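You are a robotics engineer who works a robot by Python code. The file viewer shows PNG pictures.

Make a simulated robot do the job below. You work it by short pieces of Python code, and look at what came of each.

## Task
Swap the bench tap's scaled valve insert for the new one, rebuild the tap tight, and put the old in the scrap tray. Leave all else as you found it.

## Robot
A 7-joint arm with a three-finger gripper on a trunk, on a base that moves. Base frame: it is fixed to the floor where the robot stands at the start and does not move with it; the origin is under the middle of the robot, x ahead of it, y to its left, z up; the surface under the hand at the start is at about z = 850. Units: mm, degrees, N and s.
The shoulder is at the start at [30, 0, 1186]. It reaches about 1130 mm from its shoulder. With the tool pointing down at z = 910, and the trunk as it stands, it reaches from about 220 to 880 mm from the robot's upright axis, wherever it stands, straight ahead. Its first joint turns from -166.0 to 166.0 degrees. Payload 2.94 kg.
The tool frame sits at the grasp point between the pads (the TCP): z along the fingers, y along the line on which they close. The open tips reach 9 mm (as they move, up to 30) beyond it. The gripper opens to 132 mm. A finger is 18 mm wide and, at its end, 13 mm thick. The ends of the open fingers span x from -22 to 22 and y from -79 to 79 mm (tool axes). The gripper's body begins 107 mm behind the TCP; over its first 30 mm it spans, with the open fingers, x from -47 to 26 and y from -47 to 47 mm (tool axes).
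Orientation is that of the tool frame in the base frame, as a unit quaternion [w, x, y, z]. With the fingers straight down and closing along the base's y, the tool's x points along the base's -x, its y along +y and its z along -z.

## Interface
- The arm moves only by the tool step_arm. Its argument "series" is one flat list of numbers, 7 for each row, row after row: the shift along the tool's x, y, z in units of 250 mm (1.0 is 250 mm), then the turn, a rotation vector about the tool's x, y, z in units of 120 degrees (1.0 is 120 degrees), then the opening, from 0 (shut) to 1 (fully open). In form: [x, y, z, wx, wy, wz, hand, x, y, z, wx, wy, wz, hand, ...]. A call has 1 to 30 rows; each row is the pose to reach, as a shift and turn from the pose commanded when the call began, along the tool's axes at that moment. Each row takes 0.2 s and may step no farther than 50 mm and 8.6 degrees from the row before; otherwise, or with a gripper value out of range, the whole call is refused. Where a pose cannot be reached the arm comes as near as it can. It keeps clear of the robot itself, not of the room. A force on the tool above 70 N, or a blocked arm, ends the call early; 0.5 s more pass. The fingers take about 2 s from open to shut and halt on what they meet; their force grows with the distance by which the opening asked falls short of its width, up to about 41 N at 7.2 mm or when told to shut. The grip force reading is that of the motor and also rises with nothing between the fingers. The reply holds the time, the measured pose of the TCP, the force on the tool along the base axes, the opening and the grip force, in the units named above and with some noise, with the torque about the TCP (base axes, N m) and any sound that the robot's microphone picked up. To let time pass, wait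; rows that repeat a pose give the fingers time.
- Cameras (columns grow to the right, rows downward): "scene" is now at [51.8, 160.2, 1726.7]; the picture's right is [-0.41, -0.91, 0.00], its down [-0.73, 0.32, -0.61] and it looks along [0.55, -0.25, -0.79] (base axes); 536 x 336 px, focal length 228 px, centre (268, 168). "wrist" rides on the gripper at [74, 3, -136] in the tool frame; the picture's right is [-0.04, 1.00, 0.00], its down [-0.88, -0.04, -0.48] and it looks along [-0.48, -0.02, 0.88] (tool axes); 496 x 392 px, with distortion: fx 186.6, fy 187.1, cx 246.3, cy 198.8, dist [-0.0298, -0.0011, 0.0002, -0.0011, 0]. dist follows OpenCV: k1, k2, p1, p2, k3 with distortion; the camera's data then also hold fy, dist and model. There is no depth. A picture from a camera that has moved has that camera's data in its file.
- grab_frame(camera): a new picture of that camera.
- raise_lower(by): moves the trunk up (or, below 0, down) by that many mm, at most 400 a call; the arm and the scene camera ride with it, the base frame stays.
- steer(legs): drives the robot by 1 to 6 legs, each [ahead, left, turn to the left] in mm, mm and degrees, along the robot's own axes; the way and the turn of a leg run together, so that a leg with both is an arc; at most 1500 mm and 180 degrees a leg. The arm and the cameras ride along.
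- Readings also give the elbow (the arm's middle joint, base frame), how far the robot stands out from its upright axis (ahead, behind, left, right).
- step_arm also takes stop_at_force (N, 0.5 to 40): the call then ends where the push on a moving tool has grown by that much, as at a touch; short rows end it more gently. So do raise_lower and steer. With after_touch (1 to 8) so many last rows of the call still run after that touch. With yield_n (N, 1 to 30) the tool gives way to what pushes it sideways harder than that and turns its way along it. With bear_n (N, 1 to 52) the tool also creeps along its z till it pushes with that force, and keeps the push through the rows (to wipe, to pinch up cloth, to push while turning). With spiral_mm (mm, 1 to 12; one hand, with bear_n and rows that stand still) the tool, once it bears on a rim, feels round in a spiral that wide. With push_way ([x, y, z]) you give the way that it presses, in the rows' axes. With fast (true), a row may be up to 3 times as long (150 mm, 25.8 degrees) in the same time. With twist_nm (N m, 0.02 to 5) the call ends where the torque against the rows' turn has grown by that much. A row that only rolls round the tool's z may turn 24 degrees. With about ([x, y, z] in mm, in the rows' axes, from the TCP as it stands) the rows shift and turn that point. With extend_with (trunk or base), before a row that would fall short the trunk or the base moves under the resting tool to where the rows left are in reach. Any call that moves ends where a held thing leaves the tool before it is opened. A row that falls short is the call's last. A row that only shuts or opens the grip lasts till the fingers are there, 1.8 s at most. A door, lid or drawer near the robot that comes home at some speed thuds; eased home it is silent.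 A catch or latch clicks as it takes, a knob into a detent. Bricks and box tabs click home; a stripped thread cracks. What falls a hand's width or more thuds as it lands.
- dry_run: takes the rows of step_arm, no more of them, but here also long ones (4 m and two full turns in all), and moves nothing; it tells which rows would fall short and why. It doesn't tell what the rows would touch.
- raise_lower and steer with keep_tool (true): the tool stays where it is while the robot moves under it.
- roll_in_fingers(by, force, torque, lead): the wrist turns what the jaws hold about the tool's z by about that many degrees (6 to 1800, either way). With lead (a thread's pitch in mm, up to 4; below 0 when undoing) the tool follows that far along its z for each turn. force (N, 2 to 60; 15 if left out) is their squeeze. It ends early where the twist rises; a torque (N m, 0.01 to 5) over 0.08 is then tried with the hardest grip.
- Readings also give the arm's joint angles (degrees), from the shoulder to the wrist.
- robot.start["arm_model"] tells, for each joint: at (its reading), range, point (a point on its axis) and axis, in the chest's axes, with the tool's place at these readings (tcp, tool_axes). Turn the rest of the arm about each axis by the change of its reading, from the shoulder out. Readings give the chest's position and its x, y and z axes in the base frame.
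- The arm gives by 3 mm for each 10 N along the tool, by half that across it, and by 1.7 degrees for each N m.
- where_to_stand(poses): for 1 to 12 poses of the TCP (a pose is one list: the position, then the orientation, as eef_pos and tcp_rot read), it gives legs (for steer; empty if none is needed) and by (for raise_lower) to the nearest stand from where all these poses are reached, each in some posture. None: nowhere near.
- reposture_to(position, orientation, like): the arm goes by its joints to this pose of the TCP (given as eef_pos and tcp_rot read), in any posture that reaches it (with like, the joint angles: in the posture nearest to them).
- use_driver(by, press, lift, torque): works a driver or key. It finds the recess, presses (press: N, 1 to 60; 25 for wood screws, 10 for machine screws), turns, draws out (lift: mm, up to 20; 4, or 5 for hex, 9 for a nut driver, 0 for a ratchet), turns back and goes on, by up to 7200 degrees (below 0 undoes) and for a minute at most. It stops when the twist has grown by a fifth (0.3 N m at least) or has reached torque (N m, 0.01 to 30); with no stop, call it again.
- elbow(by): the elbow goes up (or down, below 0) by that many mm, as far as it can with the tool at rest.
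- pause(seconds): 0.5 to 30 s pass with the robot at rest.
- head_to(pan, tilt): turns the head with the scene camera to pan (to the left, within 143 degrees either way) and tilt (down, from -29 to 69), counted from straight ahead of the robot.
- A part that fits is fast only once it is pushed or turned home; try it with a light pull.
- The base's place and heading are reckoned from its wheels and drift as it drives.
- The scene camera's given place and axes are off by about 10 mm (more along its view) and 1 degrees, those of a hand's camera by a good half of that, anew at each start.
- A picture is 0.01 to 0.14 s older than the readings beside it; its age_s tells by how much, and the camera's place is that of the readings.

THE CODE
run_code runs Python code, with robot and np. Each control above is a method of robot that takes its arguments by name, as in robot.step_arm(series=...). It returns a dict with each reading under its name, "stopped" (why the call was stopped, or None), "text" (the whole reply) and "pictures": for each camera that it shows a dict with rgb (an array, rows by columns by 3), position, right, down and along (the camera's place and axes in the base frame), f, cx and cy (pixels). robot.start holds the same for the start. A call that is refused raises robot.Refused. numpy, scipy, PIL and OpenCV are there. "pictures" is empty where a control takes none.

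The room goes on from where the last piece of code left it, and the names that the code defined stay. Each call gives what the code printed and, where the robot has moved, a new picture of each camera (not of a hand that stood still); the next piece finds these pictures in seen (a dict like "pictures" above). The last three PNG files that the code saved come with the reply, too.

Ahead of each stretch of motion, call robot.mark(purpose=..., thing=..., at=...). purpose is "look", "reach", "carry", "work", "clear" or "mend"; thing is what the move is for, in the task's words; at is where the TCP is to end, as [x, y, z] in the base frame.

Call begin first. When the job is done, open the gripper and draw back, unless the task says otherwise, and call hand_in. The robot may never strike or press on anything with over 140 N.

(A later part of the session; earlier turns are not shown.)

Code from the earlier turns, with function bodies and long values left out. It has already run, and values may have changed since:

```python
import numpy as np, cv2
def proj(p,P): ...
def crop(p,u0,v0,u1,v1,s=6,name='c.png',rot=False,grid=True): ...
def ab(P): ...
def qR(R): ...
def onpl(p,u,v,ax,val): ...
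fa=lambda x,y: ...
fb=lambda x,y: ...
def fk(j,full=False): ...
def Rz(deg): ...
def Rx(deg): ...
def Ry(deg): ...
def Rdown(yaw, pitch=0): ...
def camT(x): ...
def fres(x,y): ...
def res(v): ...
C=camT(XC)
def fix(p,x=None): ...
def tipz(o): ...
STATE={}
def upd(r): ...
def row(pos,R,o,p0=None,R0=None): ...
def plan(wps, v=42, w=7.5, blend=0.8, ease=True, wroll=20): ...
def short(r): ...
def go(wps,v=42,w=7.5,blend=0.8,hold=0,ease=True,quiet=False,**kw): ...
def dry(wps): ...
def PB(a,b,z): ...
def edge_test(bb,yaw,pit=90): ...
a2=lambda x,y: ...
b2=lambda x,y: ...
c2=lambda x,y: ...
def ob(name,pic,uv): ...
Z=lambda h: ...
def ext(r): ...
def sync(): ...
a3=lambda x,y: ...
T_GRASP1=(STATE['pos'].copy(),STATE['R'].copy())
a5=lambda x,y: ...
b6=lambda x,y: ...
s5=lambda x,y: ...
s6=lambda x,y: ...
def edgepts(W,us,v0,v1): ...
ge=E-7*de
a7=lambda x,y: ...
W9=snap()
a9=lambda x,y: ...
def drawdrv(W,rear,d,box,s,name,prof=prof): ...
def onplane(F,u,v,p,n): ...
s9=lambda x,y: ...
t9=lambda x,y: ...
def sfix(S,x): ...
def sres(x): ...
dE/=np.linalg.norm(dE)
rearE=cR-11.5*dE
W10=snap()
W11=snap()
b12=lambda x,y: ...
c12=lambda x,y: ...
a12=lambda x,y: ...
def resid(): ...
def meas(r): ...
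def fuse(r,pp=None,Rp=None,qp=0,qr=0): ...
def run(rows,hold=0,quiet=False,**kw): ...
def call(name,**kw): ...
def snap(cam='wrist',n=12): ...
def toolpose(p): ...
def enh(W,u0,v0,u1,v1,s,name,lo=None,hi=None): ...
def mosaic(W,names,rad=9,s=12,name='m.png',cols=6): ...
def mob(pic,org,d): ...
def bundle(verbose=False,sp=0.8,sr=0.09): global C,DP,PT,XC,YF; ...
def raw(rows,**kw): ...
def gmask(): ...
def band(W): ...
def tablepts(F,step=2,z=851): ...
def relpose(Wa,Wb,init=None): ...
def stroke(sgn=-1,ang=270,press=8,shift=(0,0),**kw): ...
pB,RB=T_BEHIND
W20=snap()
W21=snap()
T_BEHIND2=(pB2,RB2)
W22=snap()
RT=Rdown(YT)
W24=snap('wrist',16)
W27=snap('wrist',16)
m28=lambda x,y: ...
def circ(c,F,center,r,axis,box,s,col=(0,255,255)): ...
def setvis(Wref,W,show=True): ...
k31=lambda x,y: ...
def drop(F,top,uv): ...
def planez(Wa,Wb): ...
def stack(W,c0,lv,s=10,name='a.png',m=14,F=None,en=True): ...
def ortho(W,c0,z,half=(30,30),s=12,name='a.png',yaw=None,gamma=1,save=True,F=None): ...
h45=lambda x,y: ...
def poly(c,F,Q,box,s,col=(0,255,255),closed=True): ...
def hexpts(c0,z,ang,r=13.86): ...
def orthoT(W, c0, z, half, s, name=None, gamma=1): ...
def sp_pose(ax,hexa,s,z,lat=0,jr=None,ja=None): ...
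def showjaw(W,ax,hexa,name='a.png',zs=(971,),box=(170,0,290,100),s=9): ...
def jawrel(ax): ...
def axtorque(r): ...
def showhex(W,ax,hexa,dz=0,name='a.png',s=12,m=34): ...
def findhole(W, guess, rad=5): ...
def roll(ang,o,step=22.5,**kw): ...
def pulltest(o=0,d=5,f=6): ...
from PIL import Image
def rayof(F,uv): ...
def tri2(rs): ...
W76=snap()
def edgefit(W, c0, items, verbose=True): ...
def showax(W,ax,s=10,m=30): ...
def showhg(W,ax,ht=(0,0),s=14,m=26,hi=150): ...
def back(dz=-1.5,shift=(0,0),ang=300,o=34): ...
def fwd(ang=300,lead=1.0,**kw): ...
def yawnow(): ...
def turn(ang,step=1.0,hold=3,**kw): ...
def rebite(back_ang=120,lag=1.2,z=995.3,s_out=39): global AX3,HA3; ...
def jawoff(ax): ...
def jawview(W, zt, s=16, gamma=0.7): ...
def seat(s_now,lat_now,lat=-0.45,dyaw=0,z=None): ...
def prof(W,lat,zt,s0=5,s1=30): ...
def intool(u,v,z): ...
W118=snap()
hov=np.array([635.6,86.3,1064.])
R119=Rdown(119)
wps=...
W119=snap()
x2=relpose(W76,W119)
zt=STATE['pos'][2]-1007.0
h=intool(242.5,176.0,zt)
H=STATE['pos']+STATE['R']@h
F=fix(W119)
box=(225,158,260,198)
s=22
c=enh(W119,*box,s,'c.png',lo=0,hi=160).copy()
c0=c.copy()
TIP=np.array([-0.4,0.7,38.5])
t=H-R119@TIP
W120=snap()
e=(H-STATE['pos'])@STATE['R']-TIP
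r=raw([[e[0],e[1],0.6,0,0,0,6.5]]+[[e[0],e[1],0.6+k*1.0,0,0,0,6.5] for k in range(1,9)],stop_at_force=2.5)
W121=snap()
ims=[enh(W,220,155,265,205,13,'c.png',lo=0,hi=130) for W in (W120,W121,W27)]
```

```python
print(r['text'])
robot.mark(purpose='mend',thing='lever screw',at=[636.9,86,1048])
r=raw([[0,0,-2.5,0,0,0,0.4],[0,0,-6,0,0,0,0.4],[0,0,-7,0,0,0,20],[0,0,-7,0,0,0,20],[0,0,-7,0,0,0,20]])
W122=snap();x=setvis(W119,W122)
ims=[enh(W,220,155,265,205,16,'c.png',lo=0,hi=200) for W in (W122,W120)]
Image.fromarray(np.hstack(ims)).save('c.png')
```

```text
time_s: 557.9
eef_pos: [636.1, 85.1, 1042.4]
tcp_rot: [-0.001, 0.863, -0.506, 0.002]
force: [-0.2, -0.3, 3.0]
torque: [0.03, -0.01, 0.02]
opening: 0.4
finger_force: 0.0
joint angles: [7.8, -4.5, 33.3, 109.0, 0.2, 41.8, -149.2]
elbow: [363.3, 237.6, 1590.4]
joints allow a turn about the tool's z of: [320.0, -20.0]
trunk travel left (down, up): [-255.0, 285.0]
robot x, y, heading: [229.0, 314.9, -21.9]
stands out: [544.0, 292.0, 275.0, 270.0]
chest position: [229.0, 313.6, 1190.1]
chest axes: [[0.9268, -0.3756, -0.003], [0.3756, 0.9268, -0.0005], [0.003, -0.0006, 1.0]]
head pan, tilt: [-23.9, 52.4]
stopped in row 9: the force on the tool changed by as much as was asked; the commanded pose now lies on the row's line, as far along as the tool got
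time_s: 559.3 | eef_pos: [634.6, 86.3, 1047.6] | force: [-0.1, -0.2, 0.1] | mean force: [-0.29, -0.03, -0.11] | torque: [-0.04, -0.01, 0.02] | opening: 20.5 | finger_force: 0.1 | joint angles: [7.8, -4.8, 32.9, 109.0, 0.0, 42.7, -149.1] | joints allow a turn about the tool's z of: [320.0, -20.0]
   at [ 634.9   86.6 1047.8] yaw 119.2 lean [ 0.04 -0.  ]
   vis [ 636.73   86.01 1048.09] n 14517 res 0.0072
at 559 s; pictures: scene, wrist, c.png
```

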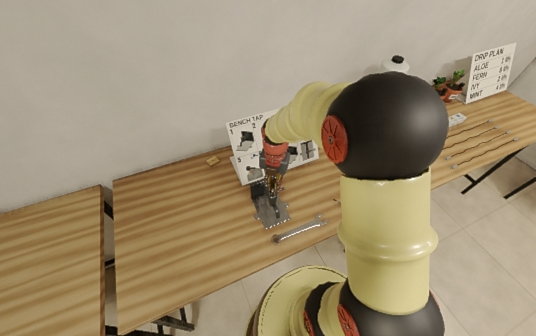

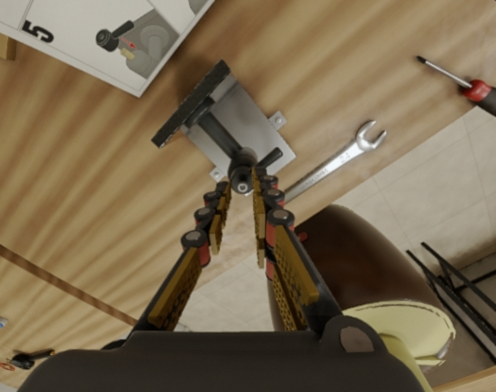

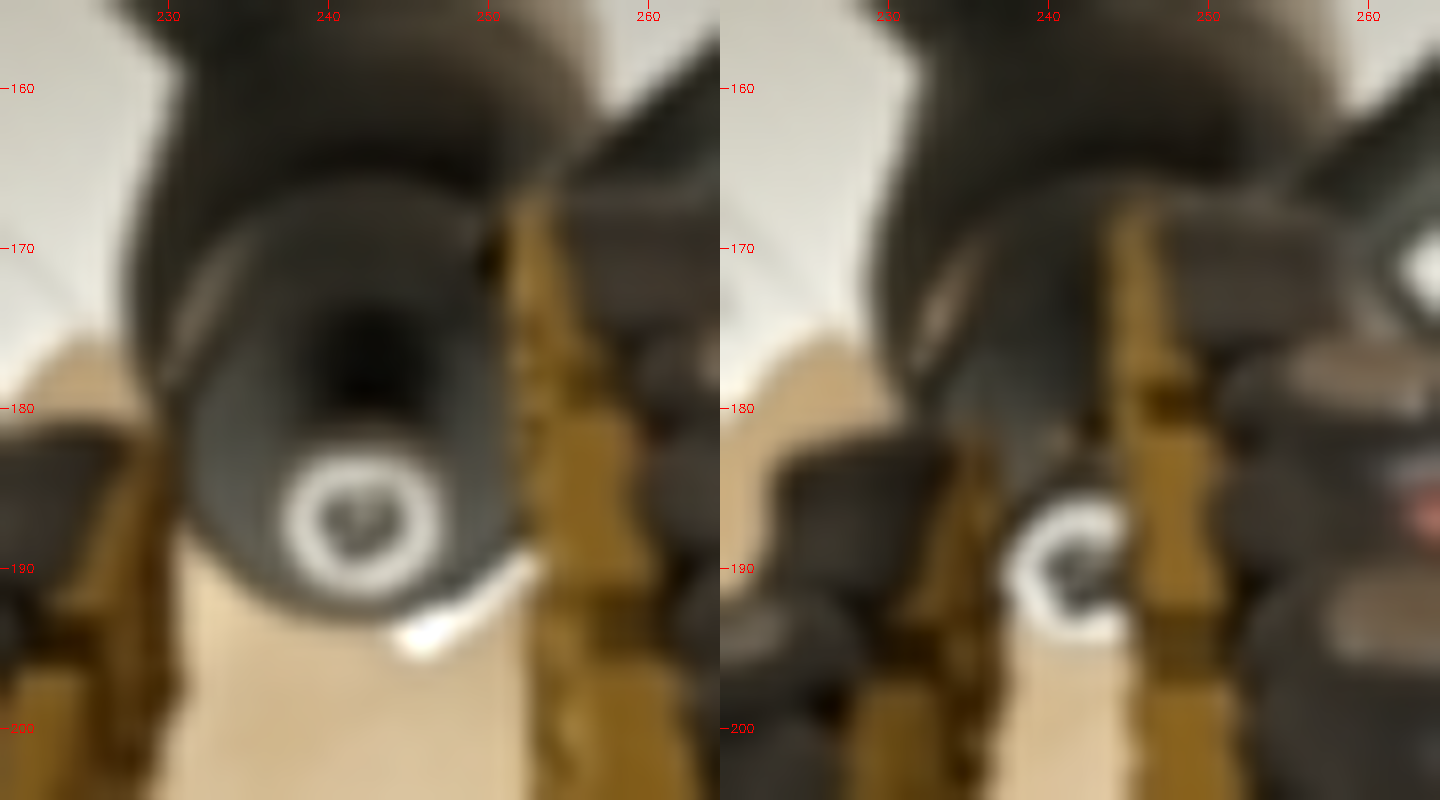

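```python
p=STATE['pos'].copy()
hh=intool(242.2,187.2,p[2]-1016.3);hb=intool(242.2,182.8,p[2]-1007);print(hh,hb)
c=(hh+hb)/2;e=c[:2]-np.array([0,0.7]);dz=p[2]-1037.6
robot.mark(purpose='reach',thing='lever screw',at=[float(p[0]),float(p[1]),1037.5])
r=raw([[e[0],e[1],dz*k/4,0,0,0,18] for k in (1,2,3,4,4)])
W123=snap();x=setvis(W119,W123);p=STATE['pos']
ims=[enh(W,220,165,265,210,16,'c.png',lo=0,hi=200) for W in (W123,W24)]
Image.fromarray(np.hstack(ims)).save('c.png')
print(proj(C,np.array([0,0.7,p[2]-1016.3])),proj(C,np.array([0,0.7,p[2]-1007])))
```

```text
[-0.21  0.43 31.79] [ 0.42  0.17 41.09]
time_s: 560.5 | eef_pos: [634.7, 86.1, 1038.8] | force: [0.2, -0.2, 0.1] | torque: [0.02, 0.0, 0.0] | opening: 18.2 | finger_force: 0.2 | joint angles: [8.0, -4.1, 33.6, 108.9, 0.6, 41.5, -149.8] | joints allow a turn about the tool's z of: [320.0, -20.0]
   at [ 635.8   86.9 1038.1] yaw 119.2 lean [0.16 0.41]
   vis [ 636.9    85.69 1037.88] n 13929 res 0.009
[242.14 191.62] [242.44 187.38]
at 561 s; pictures: scene, wrist, c.png
```

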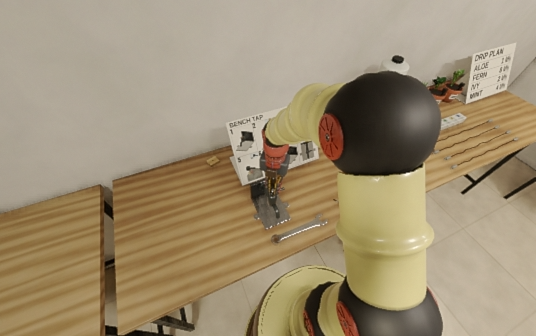

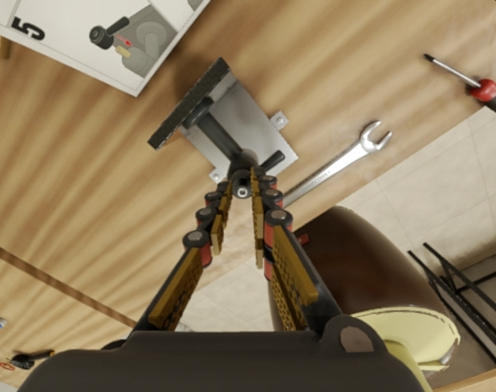

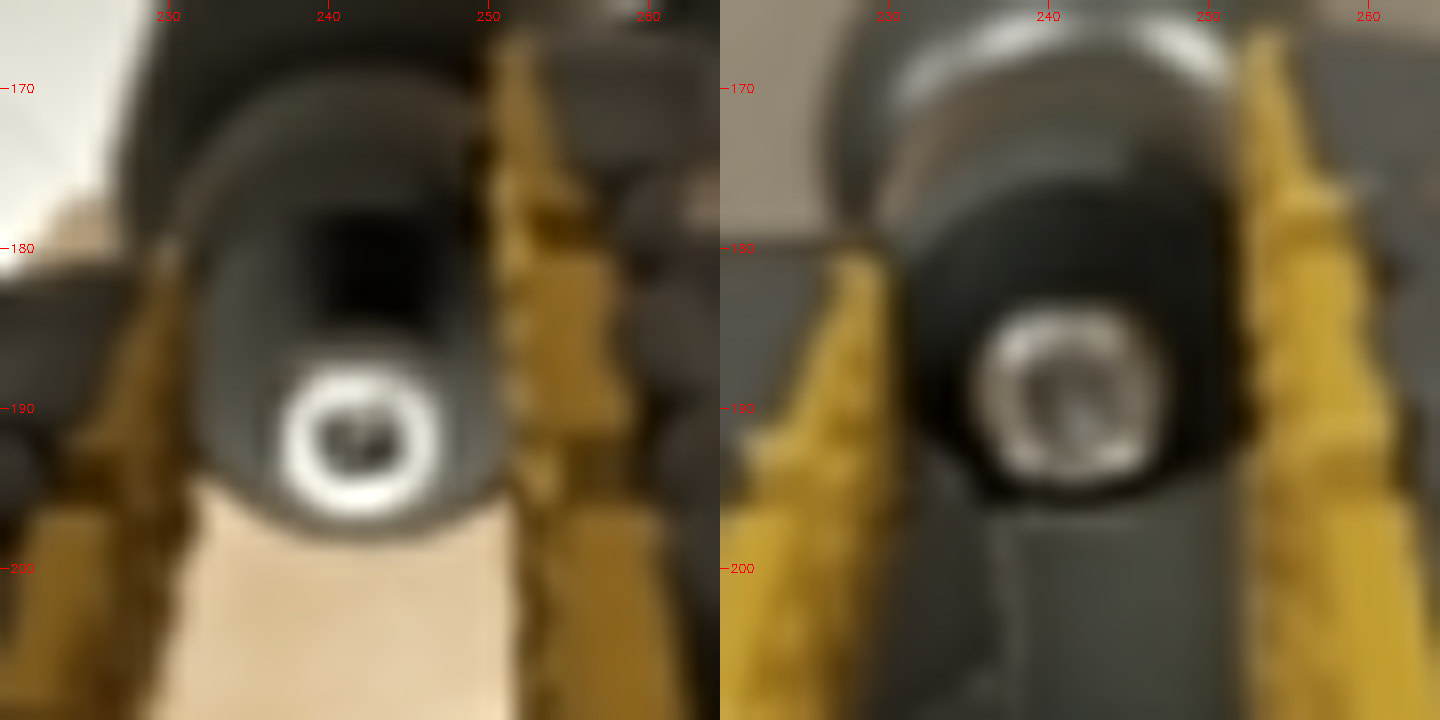

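```python
robot.mark(purpose='work',thing='lever screw',at=[float(p[0]),float(p[1]),1036.5])
def sfwd(ang=305,dz0=0.0,lead=1.0,o=6.5,**kw):
    n=int(np.ceil(abs(ang)/23.5));return raw([[0,0,dz0*min(1,k/2)+lead*ang*k/n/360,0,0,ang*k/n,o] for k in range(1,n+1)],**kw)
def sback(dz=-0.85,shift=(0,0),ang=305,o=18,oc=6.5):
    d=np.r_[shift,0]@STATE['R'];n=int(np.ceil(ang/23.5))
    rows=[[0,0,dz*0.5,0,0,0,o]]+[[d[0]*k/n,d[1]*k/n,dz,0,0,-ang*k/n,o] for k in range(1,n+1)]+[[d[0],d[1],dz,0,0,-ang,oc]]*2
    return raw(rows)
r=raw([[-0.2,-0.1,0,0,0,0,6.5]]*3)
W124=snap()
r=sfwd(dz0=0.7,twist_nm=0.15)
W125=snap()
ims=[enh(W,220,165,265,210,16,'c.png',lo=0,hi=200) for W in (W124,W125)]
Image.fromarray(np.hstack(ims)).save('c.png')
```

```text
time_s: 561.7 | eef_pos: [634.7, 86.2, 1039.3] | force: [-1.2, 0.4, 0.5] | mean force: [-0.18, -0.07, 0.13] | torque: [0.03, -0.03, 0.01] | opening: 8.6 | finger_force: 7.8 | joint angles: [8.0, -4.1, 33.5, 108.9, 0.6, 41.6, -149.7] | joints allow a turn about the tool's z of: [320.0, -20.0]
   at [ 635.8   87.1 1038.5] yaw 119.2 lean [0.17 0.47]
time_s: 564.7 | eef_pos: [634.4, 87.3, 1036.5] | force: [-2.7, 2.3, 3.9] | torque: [0.01, 0.04, -0.02] | opening: 8.6 | finger_force: 6.9 | joint angles: [7.8, -3.6, 33.2, 108.8, 0.1, 41.9, 156.3] | joints allow a turn about the tool's z of: [10.0, -320.0]
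   at [ 635.    87.4 1036.5] yaw 173.9 lean [-0.39  0.21]
at 565 s; pictures: scene, wrist, c.png
```

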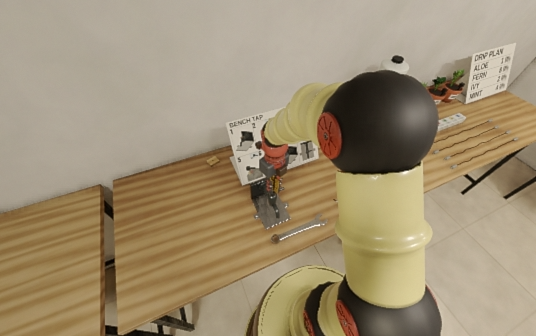

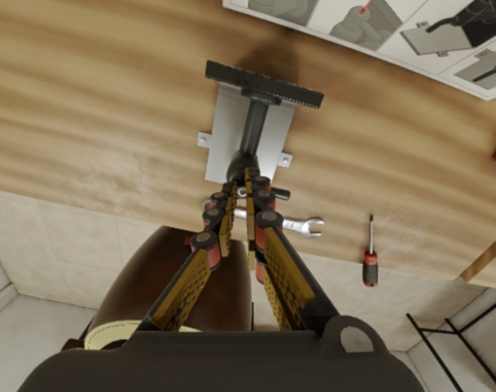

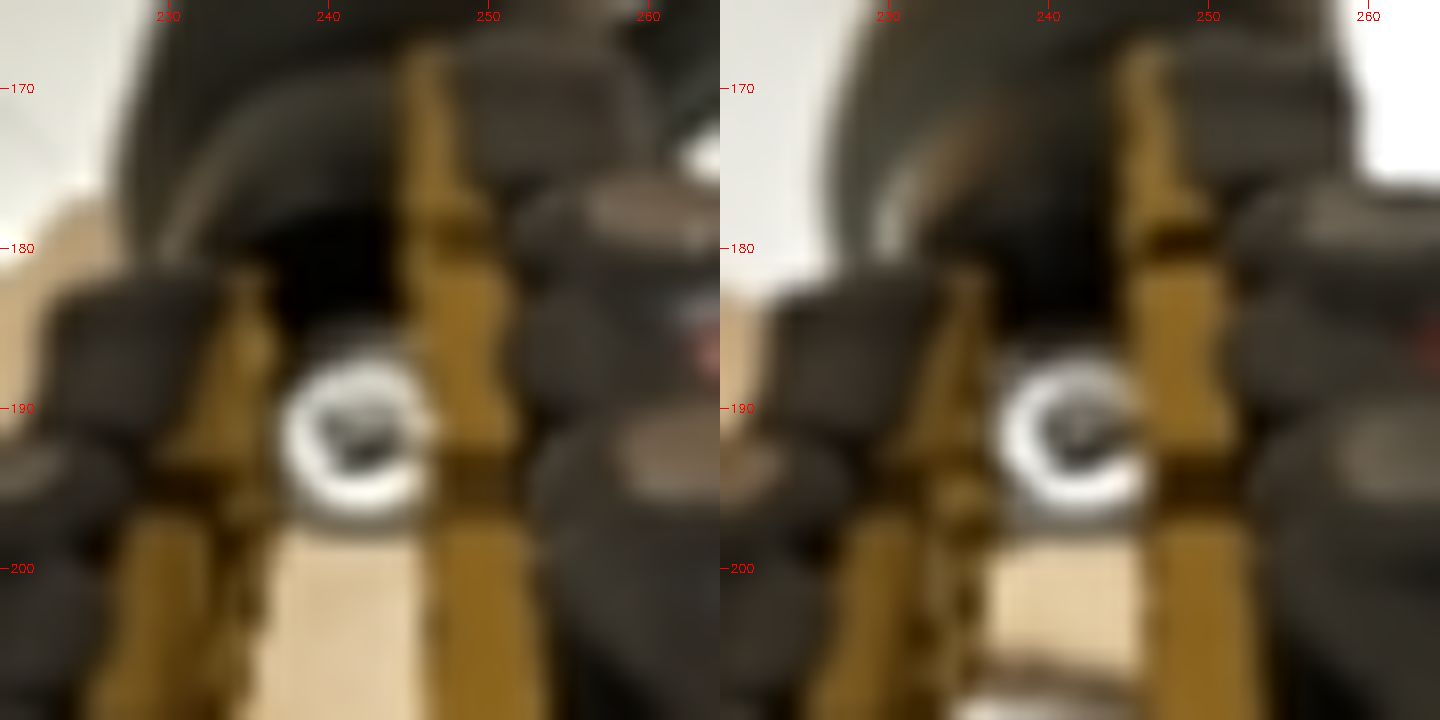

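```python
def headuv(W,g=(242,191)):
    im=W['f32'].mean(2);u,v=g
    for it in range(5):
        vv,uu=np.mgrid[int(v)-8:int(v)+9,int(u)-3:int(u)+3];m=(abs(vv-v)<6.5)&(abs(uu-241.7)<2.5);a=np.clip(im[vv,uu]-70,0,60)*m
        v=(a*vv).sum()/a.sum()
    return round(v,2)
SC_TURN=305;Wb=[];dz=-1.5;sh=(-0.2,0.2)
for i in range(2):
    r=sback(dz,sh,oc=4)
    Wn=snap();x=relpose(W119,Wn);Wb.append(Wn);print('  vis',x[0],'head v',headuv(Wn))
    r=sfwd(dz0=0.5,o=4,twist_nm=0.15)
    if r['stopped']: break
    SC_TURN+=305;dz=-1.3;sh=(0,0)
W126=snap();print(headuv(W124),headuv(W125),headuv(W126),relpose(W125,W126)[0])
ims=[enh(W,228,175,258,205,13,'c.png',lo=0,hi=200) for W in [W124]+Wb+[W126]]
Image.fromarray(np.hstack(ims)).save('c.png')
```

```text
time_s: 570.5 | eef_pos: [634.9, 87.3, 1036.0] | force: [-0.6, -3.5, -0.1] | mean force: [-0.94, -2.43, 0.12] | torque: [-0.06, 0.02, 0.0] | opening: 8.6 | finger_force: 25.5 | joint angles: [7.5, -4.1, 33.5, 109.1, -0.3, 41.2, -148.6] | joints allow a turn about the tool's z of: [320.0, -20.0]
   at [ 635.7   87.2 1036.7] yaw 119.3 lean [-0.02 -0.28]
  vis [ 637.09   86.22 1036.85] head v 192.32
time_s: 573.6 | eef_pos: [635.0, 85.7, 1036.4] | force: [-3.0, -0.2, 0.6] | torque: [-0.04, 0.13, -0.02] | opening: 8.5 | finger_force: 28.3 | joint angles: [7.6, -3.7, 33.3, 109.1, -0.1, 41.4, 156.1] | joints allow a turn about the tool's z of: [10.0, -320.0]
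   at [ 635.2   86.9 1035.8] yaw 174.3 lean [-0.31  0.19]
time_s: 578.5 | eef_pos: [635.0, 85.0, 1037.4] | force: [-1.9, -2.2, 0.7] | mean force: [-1.7, -2.14, 1.04] | torque: [-0.06, 0.1, -0.03] | opening: 7.5 | finger_force: 29.5 | joint angles: [7.7, -3.8, 33.2, 109.0, 0.2, 41.5, -149.1] | joints allow a turn about the tool's z of: [320.0, -20.0]
   at [ 635.8   86.  1037.4] yaw 119.1 lean [0.01 0.15]
  vis [ 637.29   86.04 1037.94] head v 191.4
time_s: 581.7 | eef_pos: [634.4, 86.9, 1036.4] | force: [-2.4, 1.1, 1.6] | torque: [-0.04, 0.14, 0.0] | opening: 7.5 | finger_force: 29.2 | joint angles: [7.7, -3.8, 33.1, 109.3, 0.2, 41.2, 156.1] | joints allow a turn about the tool's z of: [10.0, -320.0]
   at [ 634.3   87.9 1036.4] yaw 173.9 lean [0.1  0.21]
192.3 194.49 191.93 [ 634.97   87.96 1036.25]
at 582 s; pictures: scene, wrist, c.png
```

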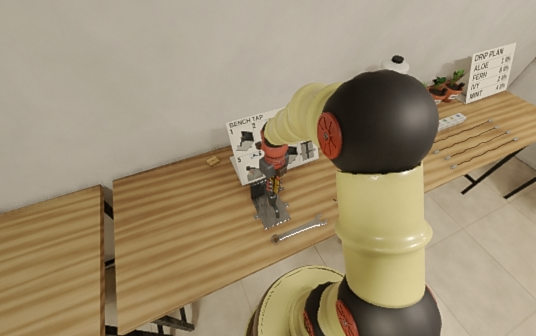

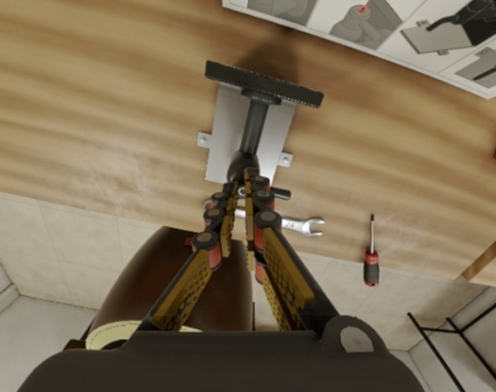

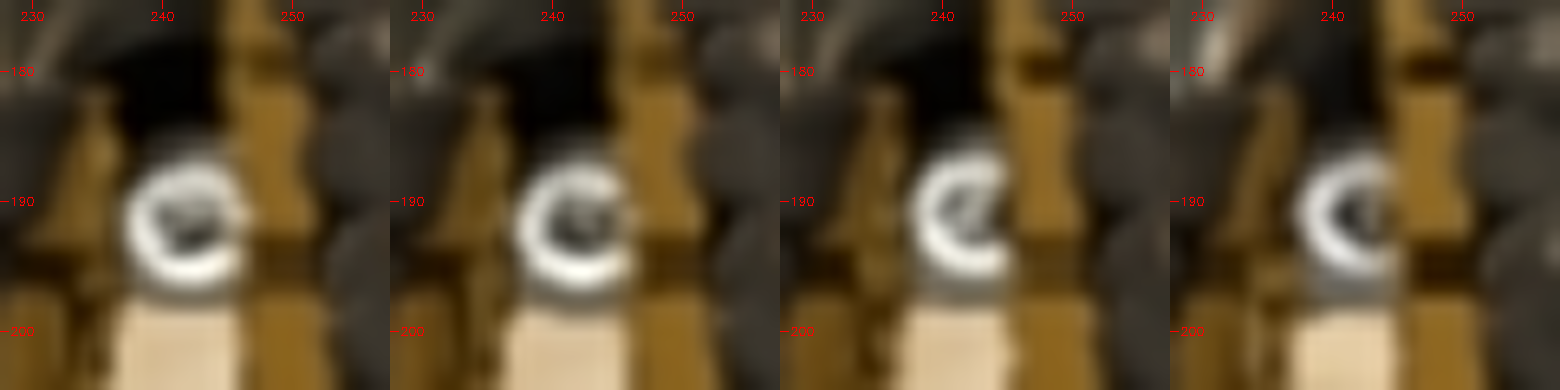

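```python
Wb=[];dz=-0.3;sh=(-0.3,0.0)
for i in range(2):
    r=sback(dz,sh,o=16,oc=4.5)
    Wn=snap();x=relpose(W119,Wn);Wb.append(Wn);print('  vis',x[0])
    if r['opening']<6: break
    r=sfwd(dz0=0.0,o=4.5,twist_nm=0.15)
    if r['stopped'] or r['opening']<6: break
    SC_TURN+=305;dz=-0.8 if x[0][2]<1036.3 else -0.4;sh=(0,0)
W127=snap();print(SC_TURN,relpose(W125,W127)[0])
ims=[enh(W,228,175,258,205,13,'c.png',lo=0,hi=200) for W in [W126]+Wb+[W127]]
Image.fromarray(np.hstack(ims)).save('c.png')
```

```text
time_s: 586.6 | eef_pos: [635.3, 86.7, 1035.6] | force: [0.7, 0.3, 2.0] | mean force: [0.34, -1.81, 0.82] | torque: [0.01, 0.05, 0.0] | opening: 7.5 | finger_force: 24.2 | joint angles: [7.6, -3.9, 33.4, 109.1, -0.2, 41.2, -148.8] | joints allow a turn about the tool's z of: [320.0, -20.0]
   at [ 635.9   87.  1036.2] yaw 119.3 lean [ 0.02 -0.13]
  vis [ 637.56   86.16 1036.63]
time_s: 589.6 | eef_pos: [635.8, 87.4, 1037.9] | force: [-2.1, 0.8, 2.3] | torque: [-0.11, 0.08, 0.0] | opening: 6.8 | finger_force: 23.4 | joint angles: [7.7, -3.8, 33.2, 109.2, 0.2, 41.3, 156.2] | joints allow a turn about the tool's z of: [10.0, -320.0]
   at [ 635.9   87.5 1037. ] yaw 173.8 lean [0.01 0.13]
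time_s: 594.6 | eef_pos: [635.9, 86.8, 1035.8] | force: [-0.7, -2.5, -0.9] | mean force: [0.05, -1.59, 0.49] | torque: [-0.06, 0.0, -0.03] | opening: 8.1 | finger_force: 29.2 | joint angles: [7.6, -3.8, 33.3, 109.1, -0.2, 41.4, -148.7] | joints allow a turn about the tool's z of: [320.0, -20.0]
   at [ 636.1   86.7 1035.3] yaw 119.1 lean [-0.19 -0.02]
  vis [ 637.28   86.08 1036.33]
time_s: 597.7 | eef_pos: [635.5, 86.3, 1036.1] | force: [-0.5, 0.4, 1.9] | torque: [-0.04, 0.15, 0.0] | opening: 7.1 | finger_force: 26.4 | joint angles: [7.7, -3.6, 33.1, 109.2, 0.1, 41.3, 156.4] | joints allow a turn about the tool's z of: [10.0, -320.0]
   at [ 635.8   87.2 1036.3] yaw 173.7 lean [-0.2   0.14]
1525 [ 635.23   87.89 1035.14]
at 598 s; pictures: scene, wrist, c.png
```

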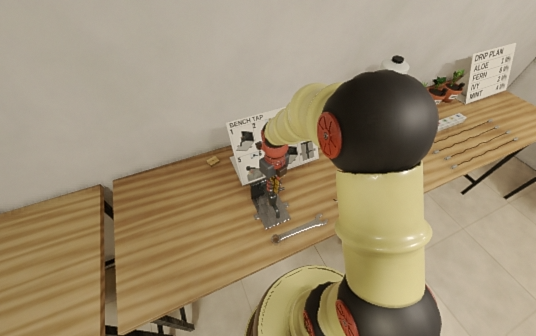

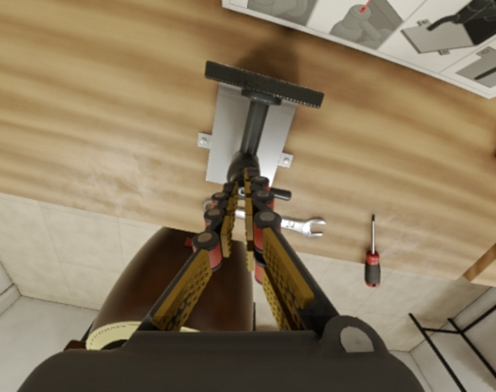

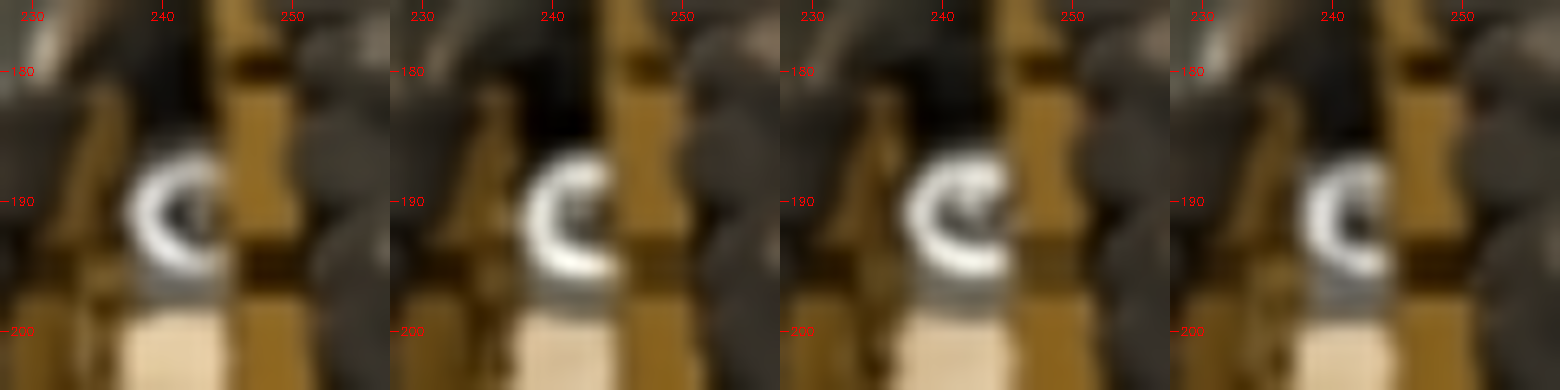

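```python
print(T_BEHIND2,rearE,dE,ge,T_GRASP1)
for k in range(8,23):
    W=globals().get('W%d'%k)
    if W is not None and 'tool' in W:
        p,R=W['tool'];print(k,p.round(1),'z axis',R[:,2].round(3),'y',R[:,1].round(3))
print(W21['joint angles'] if 'joint angles' in W21 else W21.keys())
Image.fromarray(np.vstack([np.hstack([W20['rgb'],W21['rgb'],W22['rgb']]),np.hstack([W9['rgb'],W10['rgb'],W11['rgb']])])).save('c.png')
```

```text
(array([ 297.88, -174.57,  866.94]), array([[-0.06, -0.13,  0.99],
       [-0.01,  0.99,  0.13],
       [-1.  ,  0.  , -0.06]])) [ 273.04 -177.13  867.5 ] [ 0.99  0.13 -0.06] [ 318.18 -171.63    0.  ] (array([839.79, 248.82, 883.44]), array([[-0.99,  0.16, -0.01],
       [ 0.16,  0.99,  0.  ],
       [ 0.01, -0.  , -1.  ]]))
14 [ 641.6   75.4 1185.2] z axis [ 0.04 -0.01 -1.  ] y [-0.56  0.83 -0.03]
15 [ 632.9   69.4 1200.4] z axis [ 0. -0. -1.] y [ 0.98 -0.17  0.  ]
16 [ 632.3   85.3 1189.7] z axis [ 0.  0. -1.] y [ 0.98 -0.17  0.  ]
17 [ 632.3   85.1 1189.2] z axis [ 0.  0. -1.] y [ 0.98 -0.17  0.  ]
18 [ 633.2   85.  1187.4] z axis [ 0.01  0.   -1.  ] y [-0.17  0.98  0.  ]
19 [ 633.2   84.6 1187.9] z axis [ 0.01  0.01 -1.  ] y [-0.98  0.18 -0.01]
20 [ 295.8 -173.3  894.1] z axis [ 0.99  0.12 -0.07] y [-0.12  0.99  0.01]
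21 [ 297.9 -174.6  866.9] z axis [ 0.99  0.13 -0.06] y [-0.13  0.99  0.  ]
22 [ 297.8 -174.7  867. ] z axis [ 0.99  0.13 -0.06] y [-0.13  0.99  0.  ]
dict_keys(['position', 'right', 'down', 'along', 'f', 'cx', 'cy', 'fy', 'dist', 'model', 'age_s', 'rgb', 'f32', 'keys', 'r', 'tool'])
at 598 s; pictures: c.png
```

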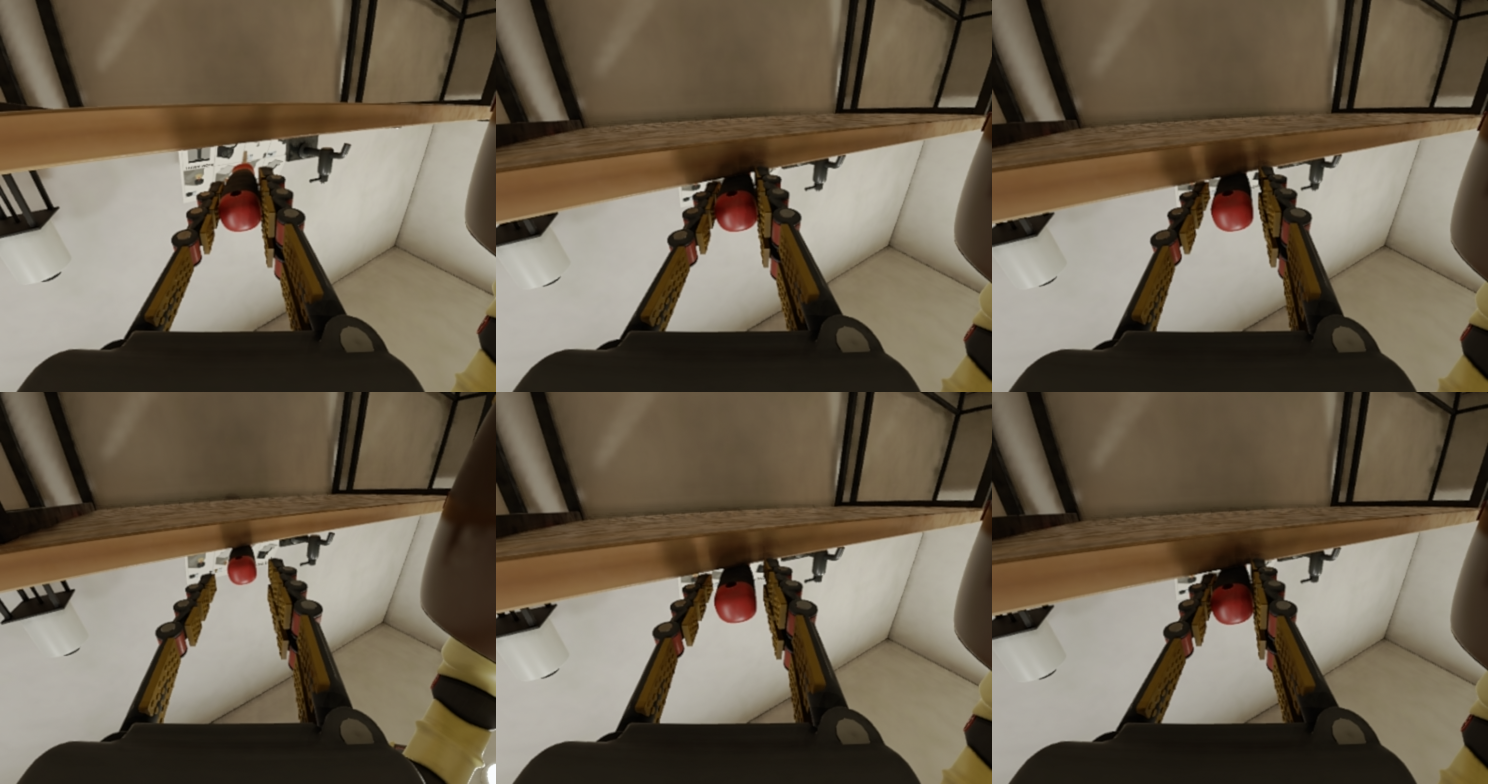

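```python
print(W21['r']['joint angles'],W20['r']['joint angles'],W9['r']['joint angles'],W9['r']['eef_pos'],W10['r']['eef_pos'],W11['r']['eef_pos'],W9['r']['opening'],W22['r']['opening'],W22['r']['eef_pos'],W21['r']['eef_pos'])
TB,RB=T_BEHIND2
so=TB-RB[:,2]*68
p=STATE['pos'].copy()
print(ab(TB),ab(so))
wps=[(p+Z(22),Rdown(-170),22,14),(PB(535,300,1075),Rdown(-110),30),(PB(480,200,1085),Rdown(-40,10),40),(PB(400,60,1040),Rdown(-5,45),48),(so+Z(70),Rdown(7.2,80),48),(so,RB,48,16)]
print(len(plan(wps,w=8.3)))
dry(wps)
```

```text
Traceback (most recent call last):
  File "code176", line 1, in <module>
    print(W21['r']['joint angles'],W20['r']['joint angles'],W9['r']['joint angles'],W9['r']['eef_pos'],W10['r']['eef_pos'],W11['r']['eef_pos'],W9['r']['opening'],W22['r']['opening'],W22['r']['eef_pos'],W21['r']['eef_pos'])
          ~~~~~~~~^^^^^^^^^^^^^^^^
KeyError: 'joint angles'
at 598 s; pictures: none, as the robot has not moved
```

```python
for W in (W9,W10,W11,W21,W22): print(W['r'] if len(str(W['r']))<400 else list(W['r'].keys()))
TB,RB=T_BEHIND2
so=TB-RB[:,2]*68
p=STATE['pos'].copy()
print(ab(TB),ab(so))
wps=[(p+Z(22),Rdown(-170),22,14),(PB(535,300,1075),Rdown(-110),30),(PB(480,200,1085),Rdown(-40,10),40),(PB(400,60,1040),Rdown(-5,45),48),(so+Z(70),Rdown(7.2,80),48),(so,RB,48,16)]
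print(len(plan(wps,w=8.3)))
dry(wps)
```

```text
['stopped', 'text', 'taken', 'pictures']
['stopped', 'text', 'taken', 'pictures']
['stopped', 'text', 'taken', 'pictures']
['stopped', 'text', 'taken', 'pictures']
['stopped', 'text', 'taken', 'pictures']
[342.41 -44.3  866.94] [283.76 -78.48 870.86]
35
would fall short: row 4, 5, 6 (row 4: joint 7 at its end (1 is at the shoulder); short by 35.0 mm and 67.0 degrees; another posture of the arm reaches the last pose; with extend_with the robot looks for a place from which the rows are in reach)
at 598 s; pictures: scene, wrist
```

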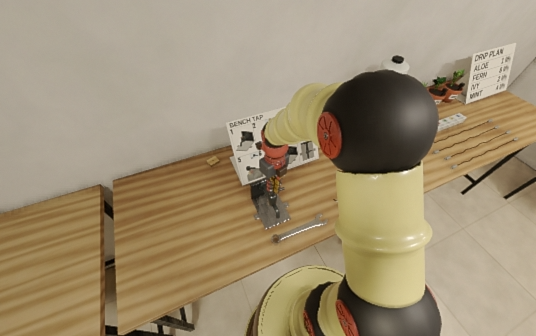

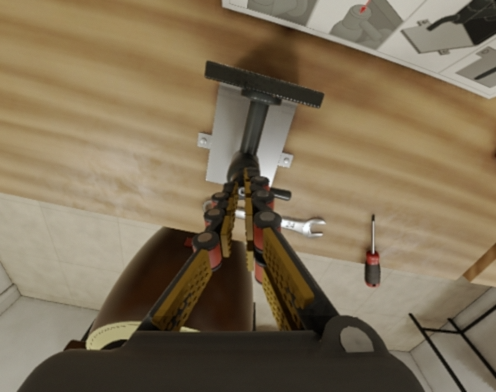

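```python
def dry2(rows):
    ser=[];prev=np.zeros(3)
    for a in rows:
        rr=row(a[0],a[1],a[2]);v=np.array(rr[3:6])*120;n=np.linalg.norm(v)
        if n>1e-6:
            c=[v,v*(n-360)/n];v=min(c,key=lambda q:np.linalg.norm(q-prev))
        prev=v;rr[3:6]=list(v/120);ser+=rr
    print(robot.dry_run(series=[float(x) for x in ser])['text'])
rows=plan(wps,w=8.3)
dry2(rows[1::2]+rows[-1:])
print(toolpose(W9)[0],toolpose(W10)[0],toolpose(W11)[0])
```

```text
every row is in reach
[ 228.16 -183.27  865.23] [ 297.51 -174.15  867.46] [ 297.3  -174.21  865.76]
at 598 s; pictures: scene, wrist
```

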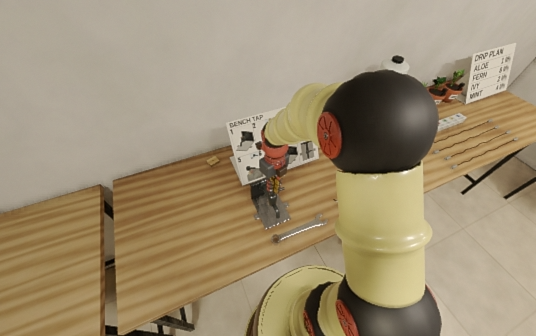

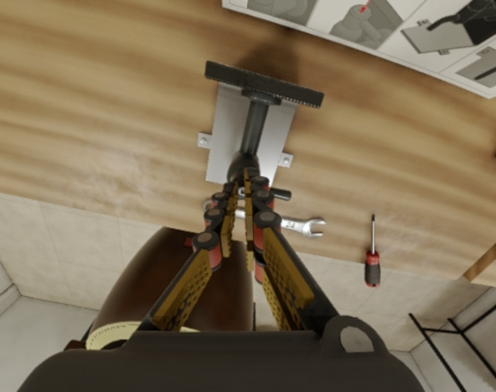

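```python
robot.mark(purpose='clear',thing='lever screw',at=[float(p[0]),float(p[1]),1058])
r=raw([[0,0,-1.5,0,0,0,18]])
W128=snap()
robot.mark(purpose='reach',thing='screwdriver',at=[float(v) for v in TB])
p=STATE['pos'].copy();so=TB-RB[:,2]*66
wps=[(p+Z(22),Rdown(-172),22,14),(PB(535,300,1075),Rdown(-110),30),(PB(480,200,1085),Rdown(-40,10),40),(PB(400,60,1040),Rdown(-5,45),48),(so+Z(70),Rdown(7.2,80),48),(so,RB,48,16)]
r=go(wps,w=8.3,hold=2)
W129=snap()
a=crop(W129,190,130,300,240,7,'c.png');b=crop(W9,190,130,300,240,7,'c.png')
Image.fromarray(np.hstack([a,b])).save('c.png')
enh(W128,215,160,270,210,14,'a.png',lo=0,hi=200);
```

```text
time_s: 598.6 | eef_pos: [635.3, 85.4, 1036.8] | force: [0.7, -0.1, 0.4] | torque: [0.03, 0.03, 0.01] | opening: 17.6 | finger_force: 0.1 | joint angles: [7.9, -4.0, 33.1, 109.4, 0.3, 41.1, 155.7] | joints allow a turn about the tool's z of: [10.0, -320.0]
   at [ 635.3   86.9 1036.8] yaw 174.0 lean [0.17 0.13]
time_s: 608.3 | eef_pos: [233.0, -184.8, 870.5] | force: [0.3, 1.1, -0.4] | mean force: [0.18, 0.01, 0.04] | torque: [0.0, 0.0, 0.04] | opening: 47.0 | finger_force: 0.1 | joint angles: [96.8, 43.8, 57.9, 51.1, 55.8, 102.4, -157.8] | joints allow a turn about the tool's z of: [330.0, -20.0]
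   at [ 232.71 -183.85  870.53] meas-at [ 0. -0. -0.] rot err [0.13 0.03 0.09]
at 608 s; pictures: scene, wrist, c.png, a.png
```

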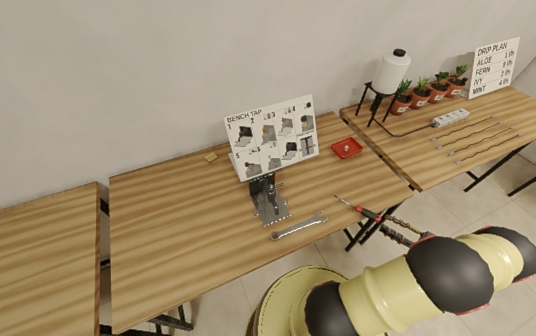

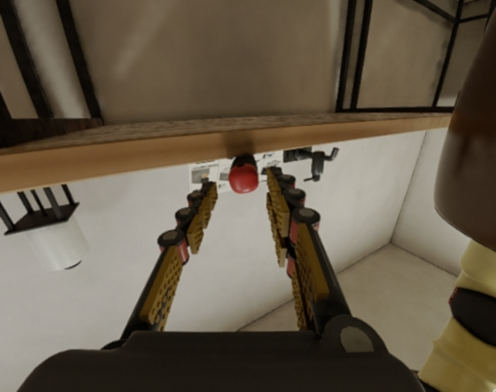

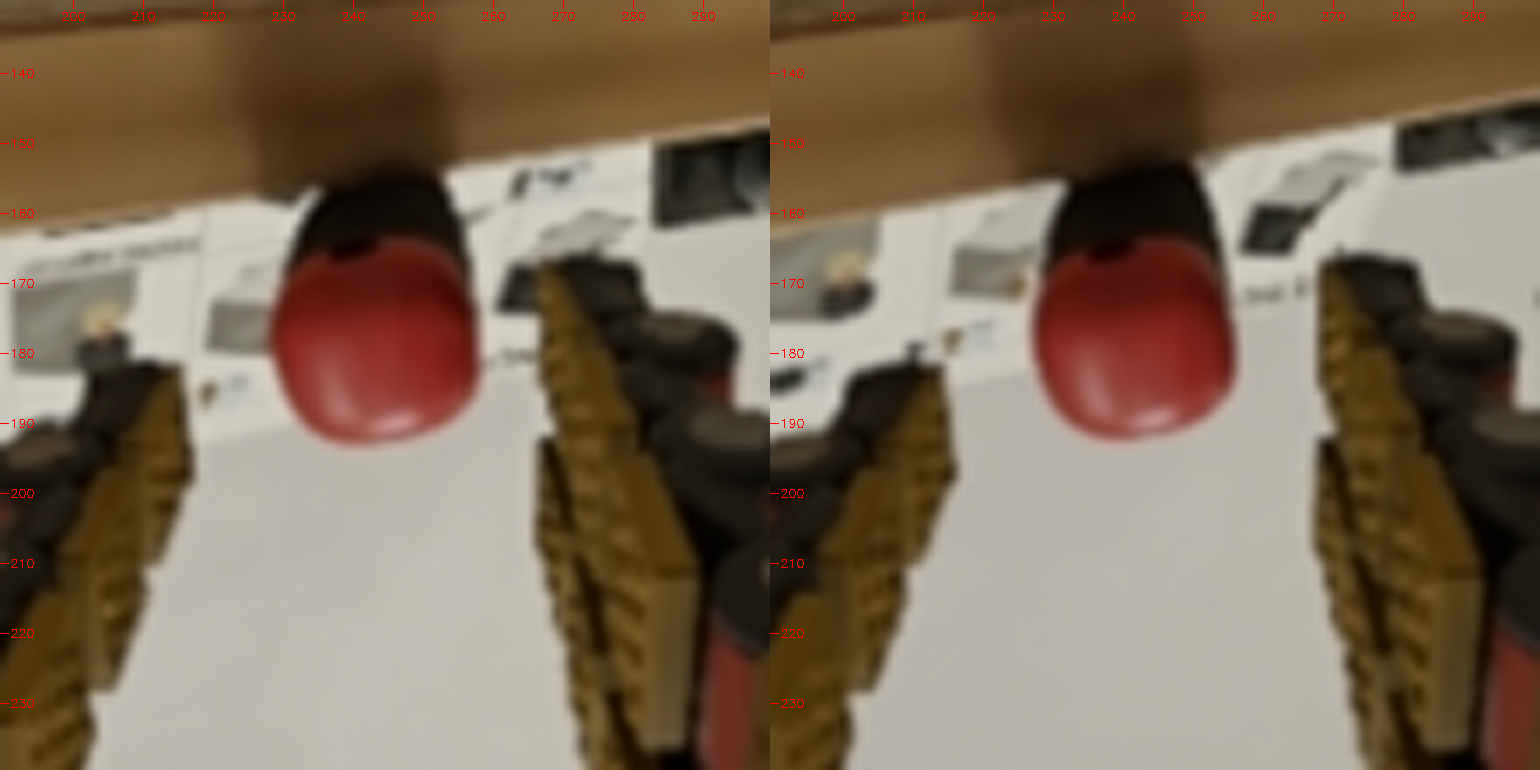

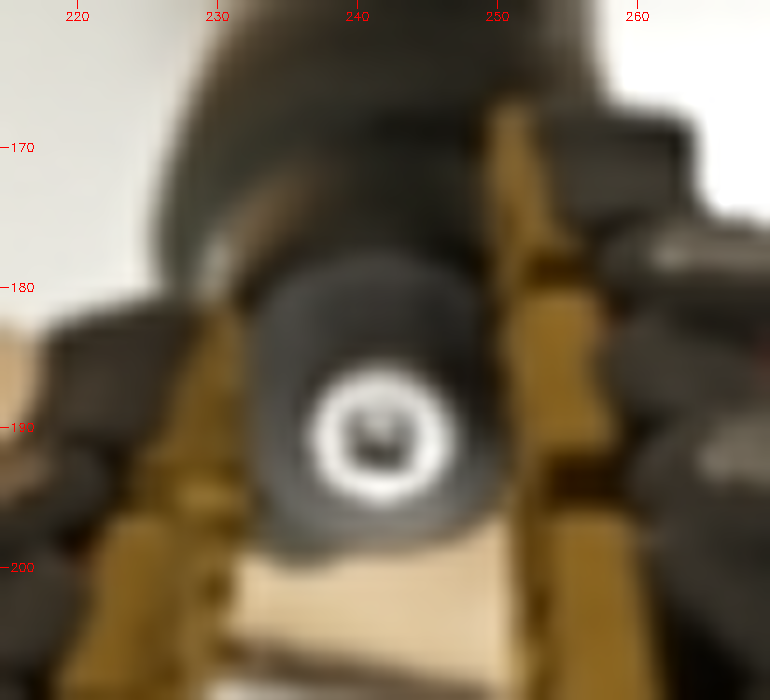

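```python
p22,R22=W22['tool'];rear=p22+R22@[0,0.75,-25];dd=R22[:,2]
print(prof)
def redblob(W,box=(215,150,270,240)):
    a=W['f32'][box[1]:box[3],box[0]:box[2]];m=np.clip((a[...,0]-a[...,1]*1.5-5)/12,0,1)
    import scipy.ndimage as ni
    lab,n=ni.label(m>0.5);k=np.argmax(ni.sum(m,lab,range(1,n+1)))+1;mm=ni.binary_dilation(ni.binary_fill_holes(lab==k))*np.maximum(m,ni.binary_fill_holes(lab==k))
    vv,uu=np.mgrid[box[1]:box[3],box[0]:box[2]];return np.array([(mm*uu).sum()/mm.sum(),(mm*vv).sum()/mm.sum(),mm.sum()])
for W in (W9,W10,W22,W129): print(redblob(W))
drawdrv(W129,rear,dd,(205,140,280,215),10,'a.png',prof=prof[:4]);drawdrv(W22,rear,dd,(205,165,280,240),10,'b.png',prof=prof[:4])
```

```text
<function prof at 0x7feaafa1c400>
[241.43 176.78 664.44]
[ 239.15  208.81 1380.54]
[ 239.84  209.14 1377.08]
[243.19 177.24 698.21]
Traceback (most recent call last):
  File "code180", line 9, in <module>
    drawdrv(W129,rear,dd,(205,140,280,215),10,'a.png',prof=prof[:4]);drawdrv(W22,rear,dd,(205,165,280,240),10,'b.png',prof=prof[:4])
                                                           ~~~~^^^^
TypeError: 'function' object is not subscriptable
at 608 s; pictures: none, as the robot has not moved
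```

```python
DP=drawdrv.__defaults__[0];print(DP)
drawdrv(W129,rear,dd,(205,140,280,215),10,'a.png',prof=DP[:4]);drawdrv(W22,rear,dd,(205,165,280,240),10,'b.png',prof=DP[:4])
print((rear-STATE['pos'])@STATE['R'])
```

```text
[(0, 4), (1, 8), (3, 12), (6, 14.5), (10, 15.8), (14, 16.1), (30, 16), (45, 15.9), (58, 15.2), (70, 13.5), (80, 12.2), (92, 13), (100, 11), (102, 3), (150, 3), (190, 2.5)]
[-0.32  1.72 40.8 ]
at 608 s; pictures: a.png, b.png
```

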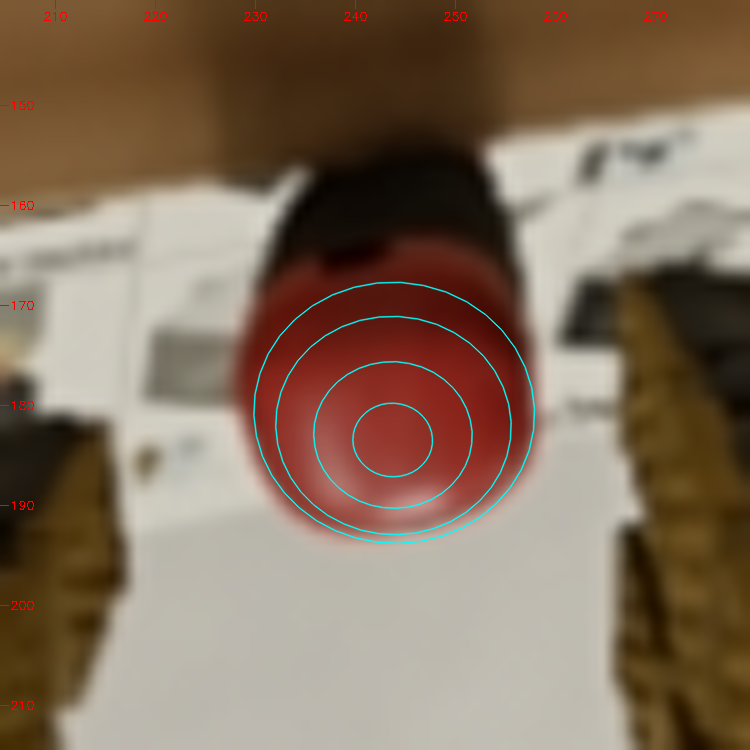

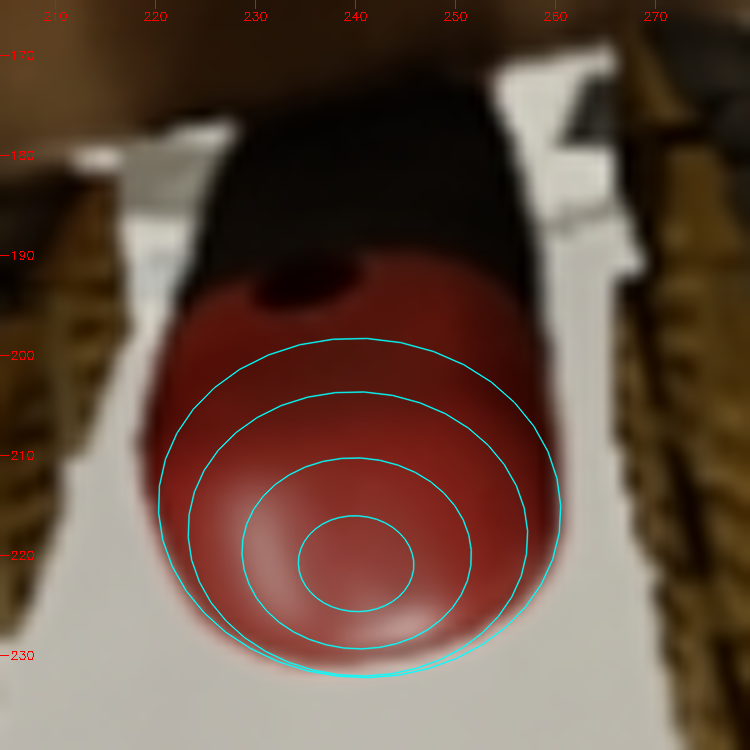

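```python
r=go([(p22-R22[:,2]*12,R22,47,12),(p22,R22,47,4)],blend=0.5,stop_at_force=4,hold=1)
W130=snap();print(redblob(W130),redblob(W22))
a=crop(W130,200,150,290,245,8,'c.png');b=crop(W22,200,150,290,245,8,'c.png')
Image.fromarray(np.hstack([a,b])).save('c.png')
```

```text
time_s: 611.6 | eef_pos: [299.1, -173.4, 868.1] | force: [-0.1, -0.2, 0.2] | torque: [-0.04, 0.01, -0.02] | opening: 47.0 | finger_force: 0.1 | joint angles: [91.4, 39.5, 61.7, 55.9, 60.3, 98.2, -160.2] | joints allow a turn about the tool's z of: [340.0, -10.0]
   at [ 298.89 -173.79  867.84] meas-at [0.6 0.5 0.4] rot err [0.11 0.07 0.05]
[ 238.27  208.51 1396.95] [ 239.84  209.14 1377.08]
at 612 s; pictures: scene, wrist, c.png
```

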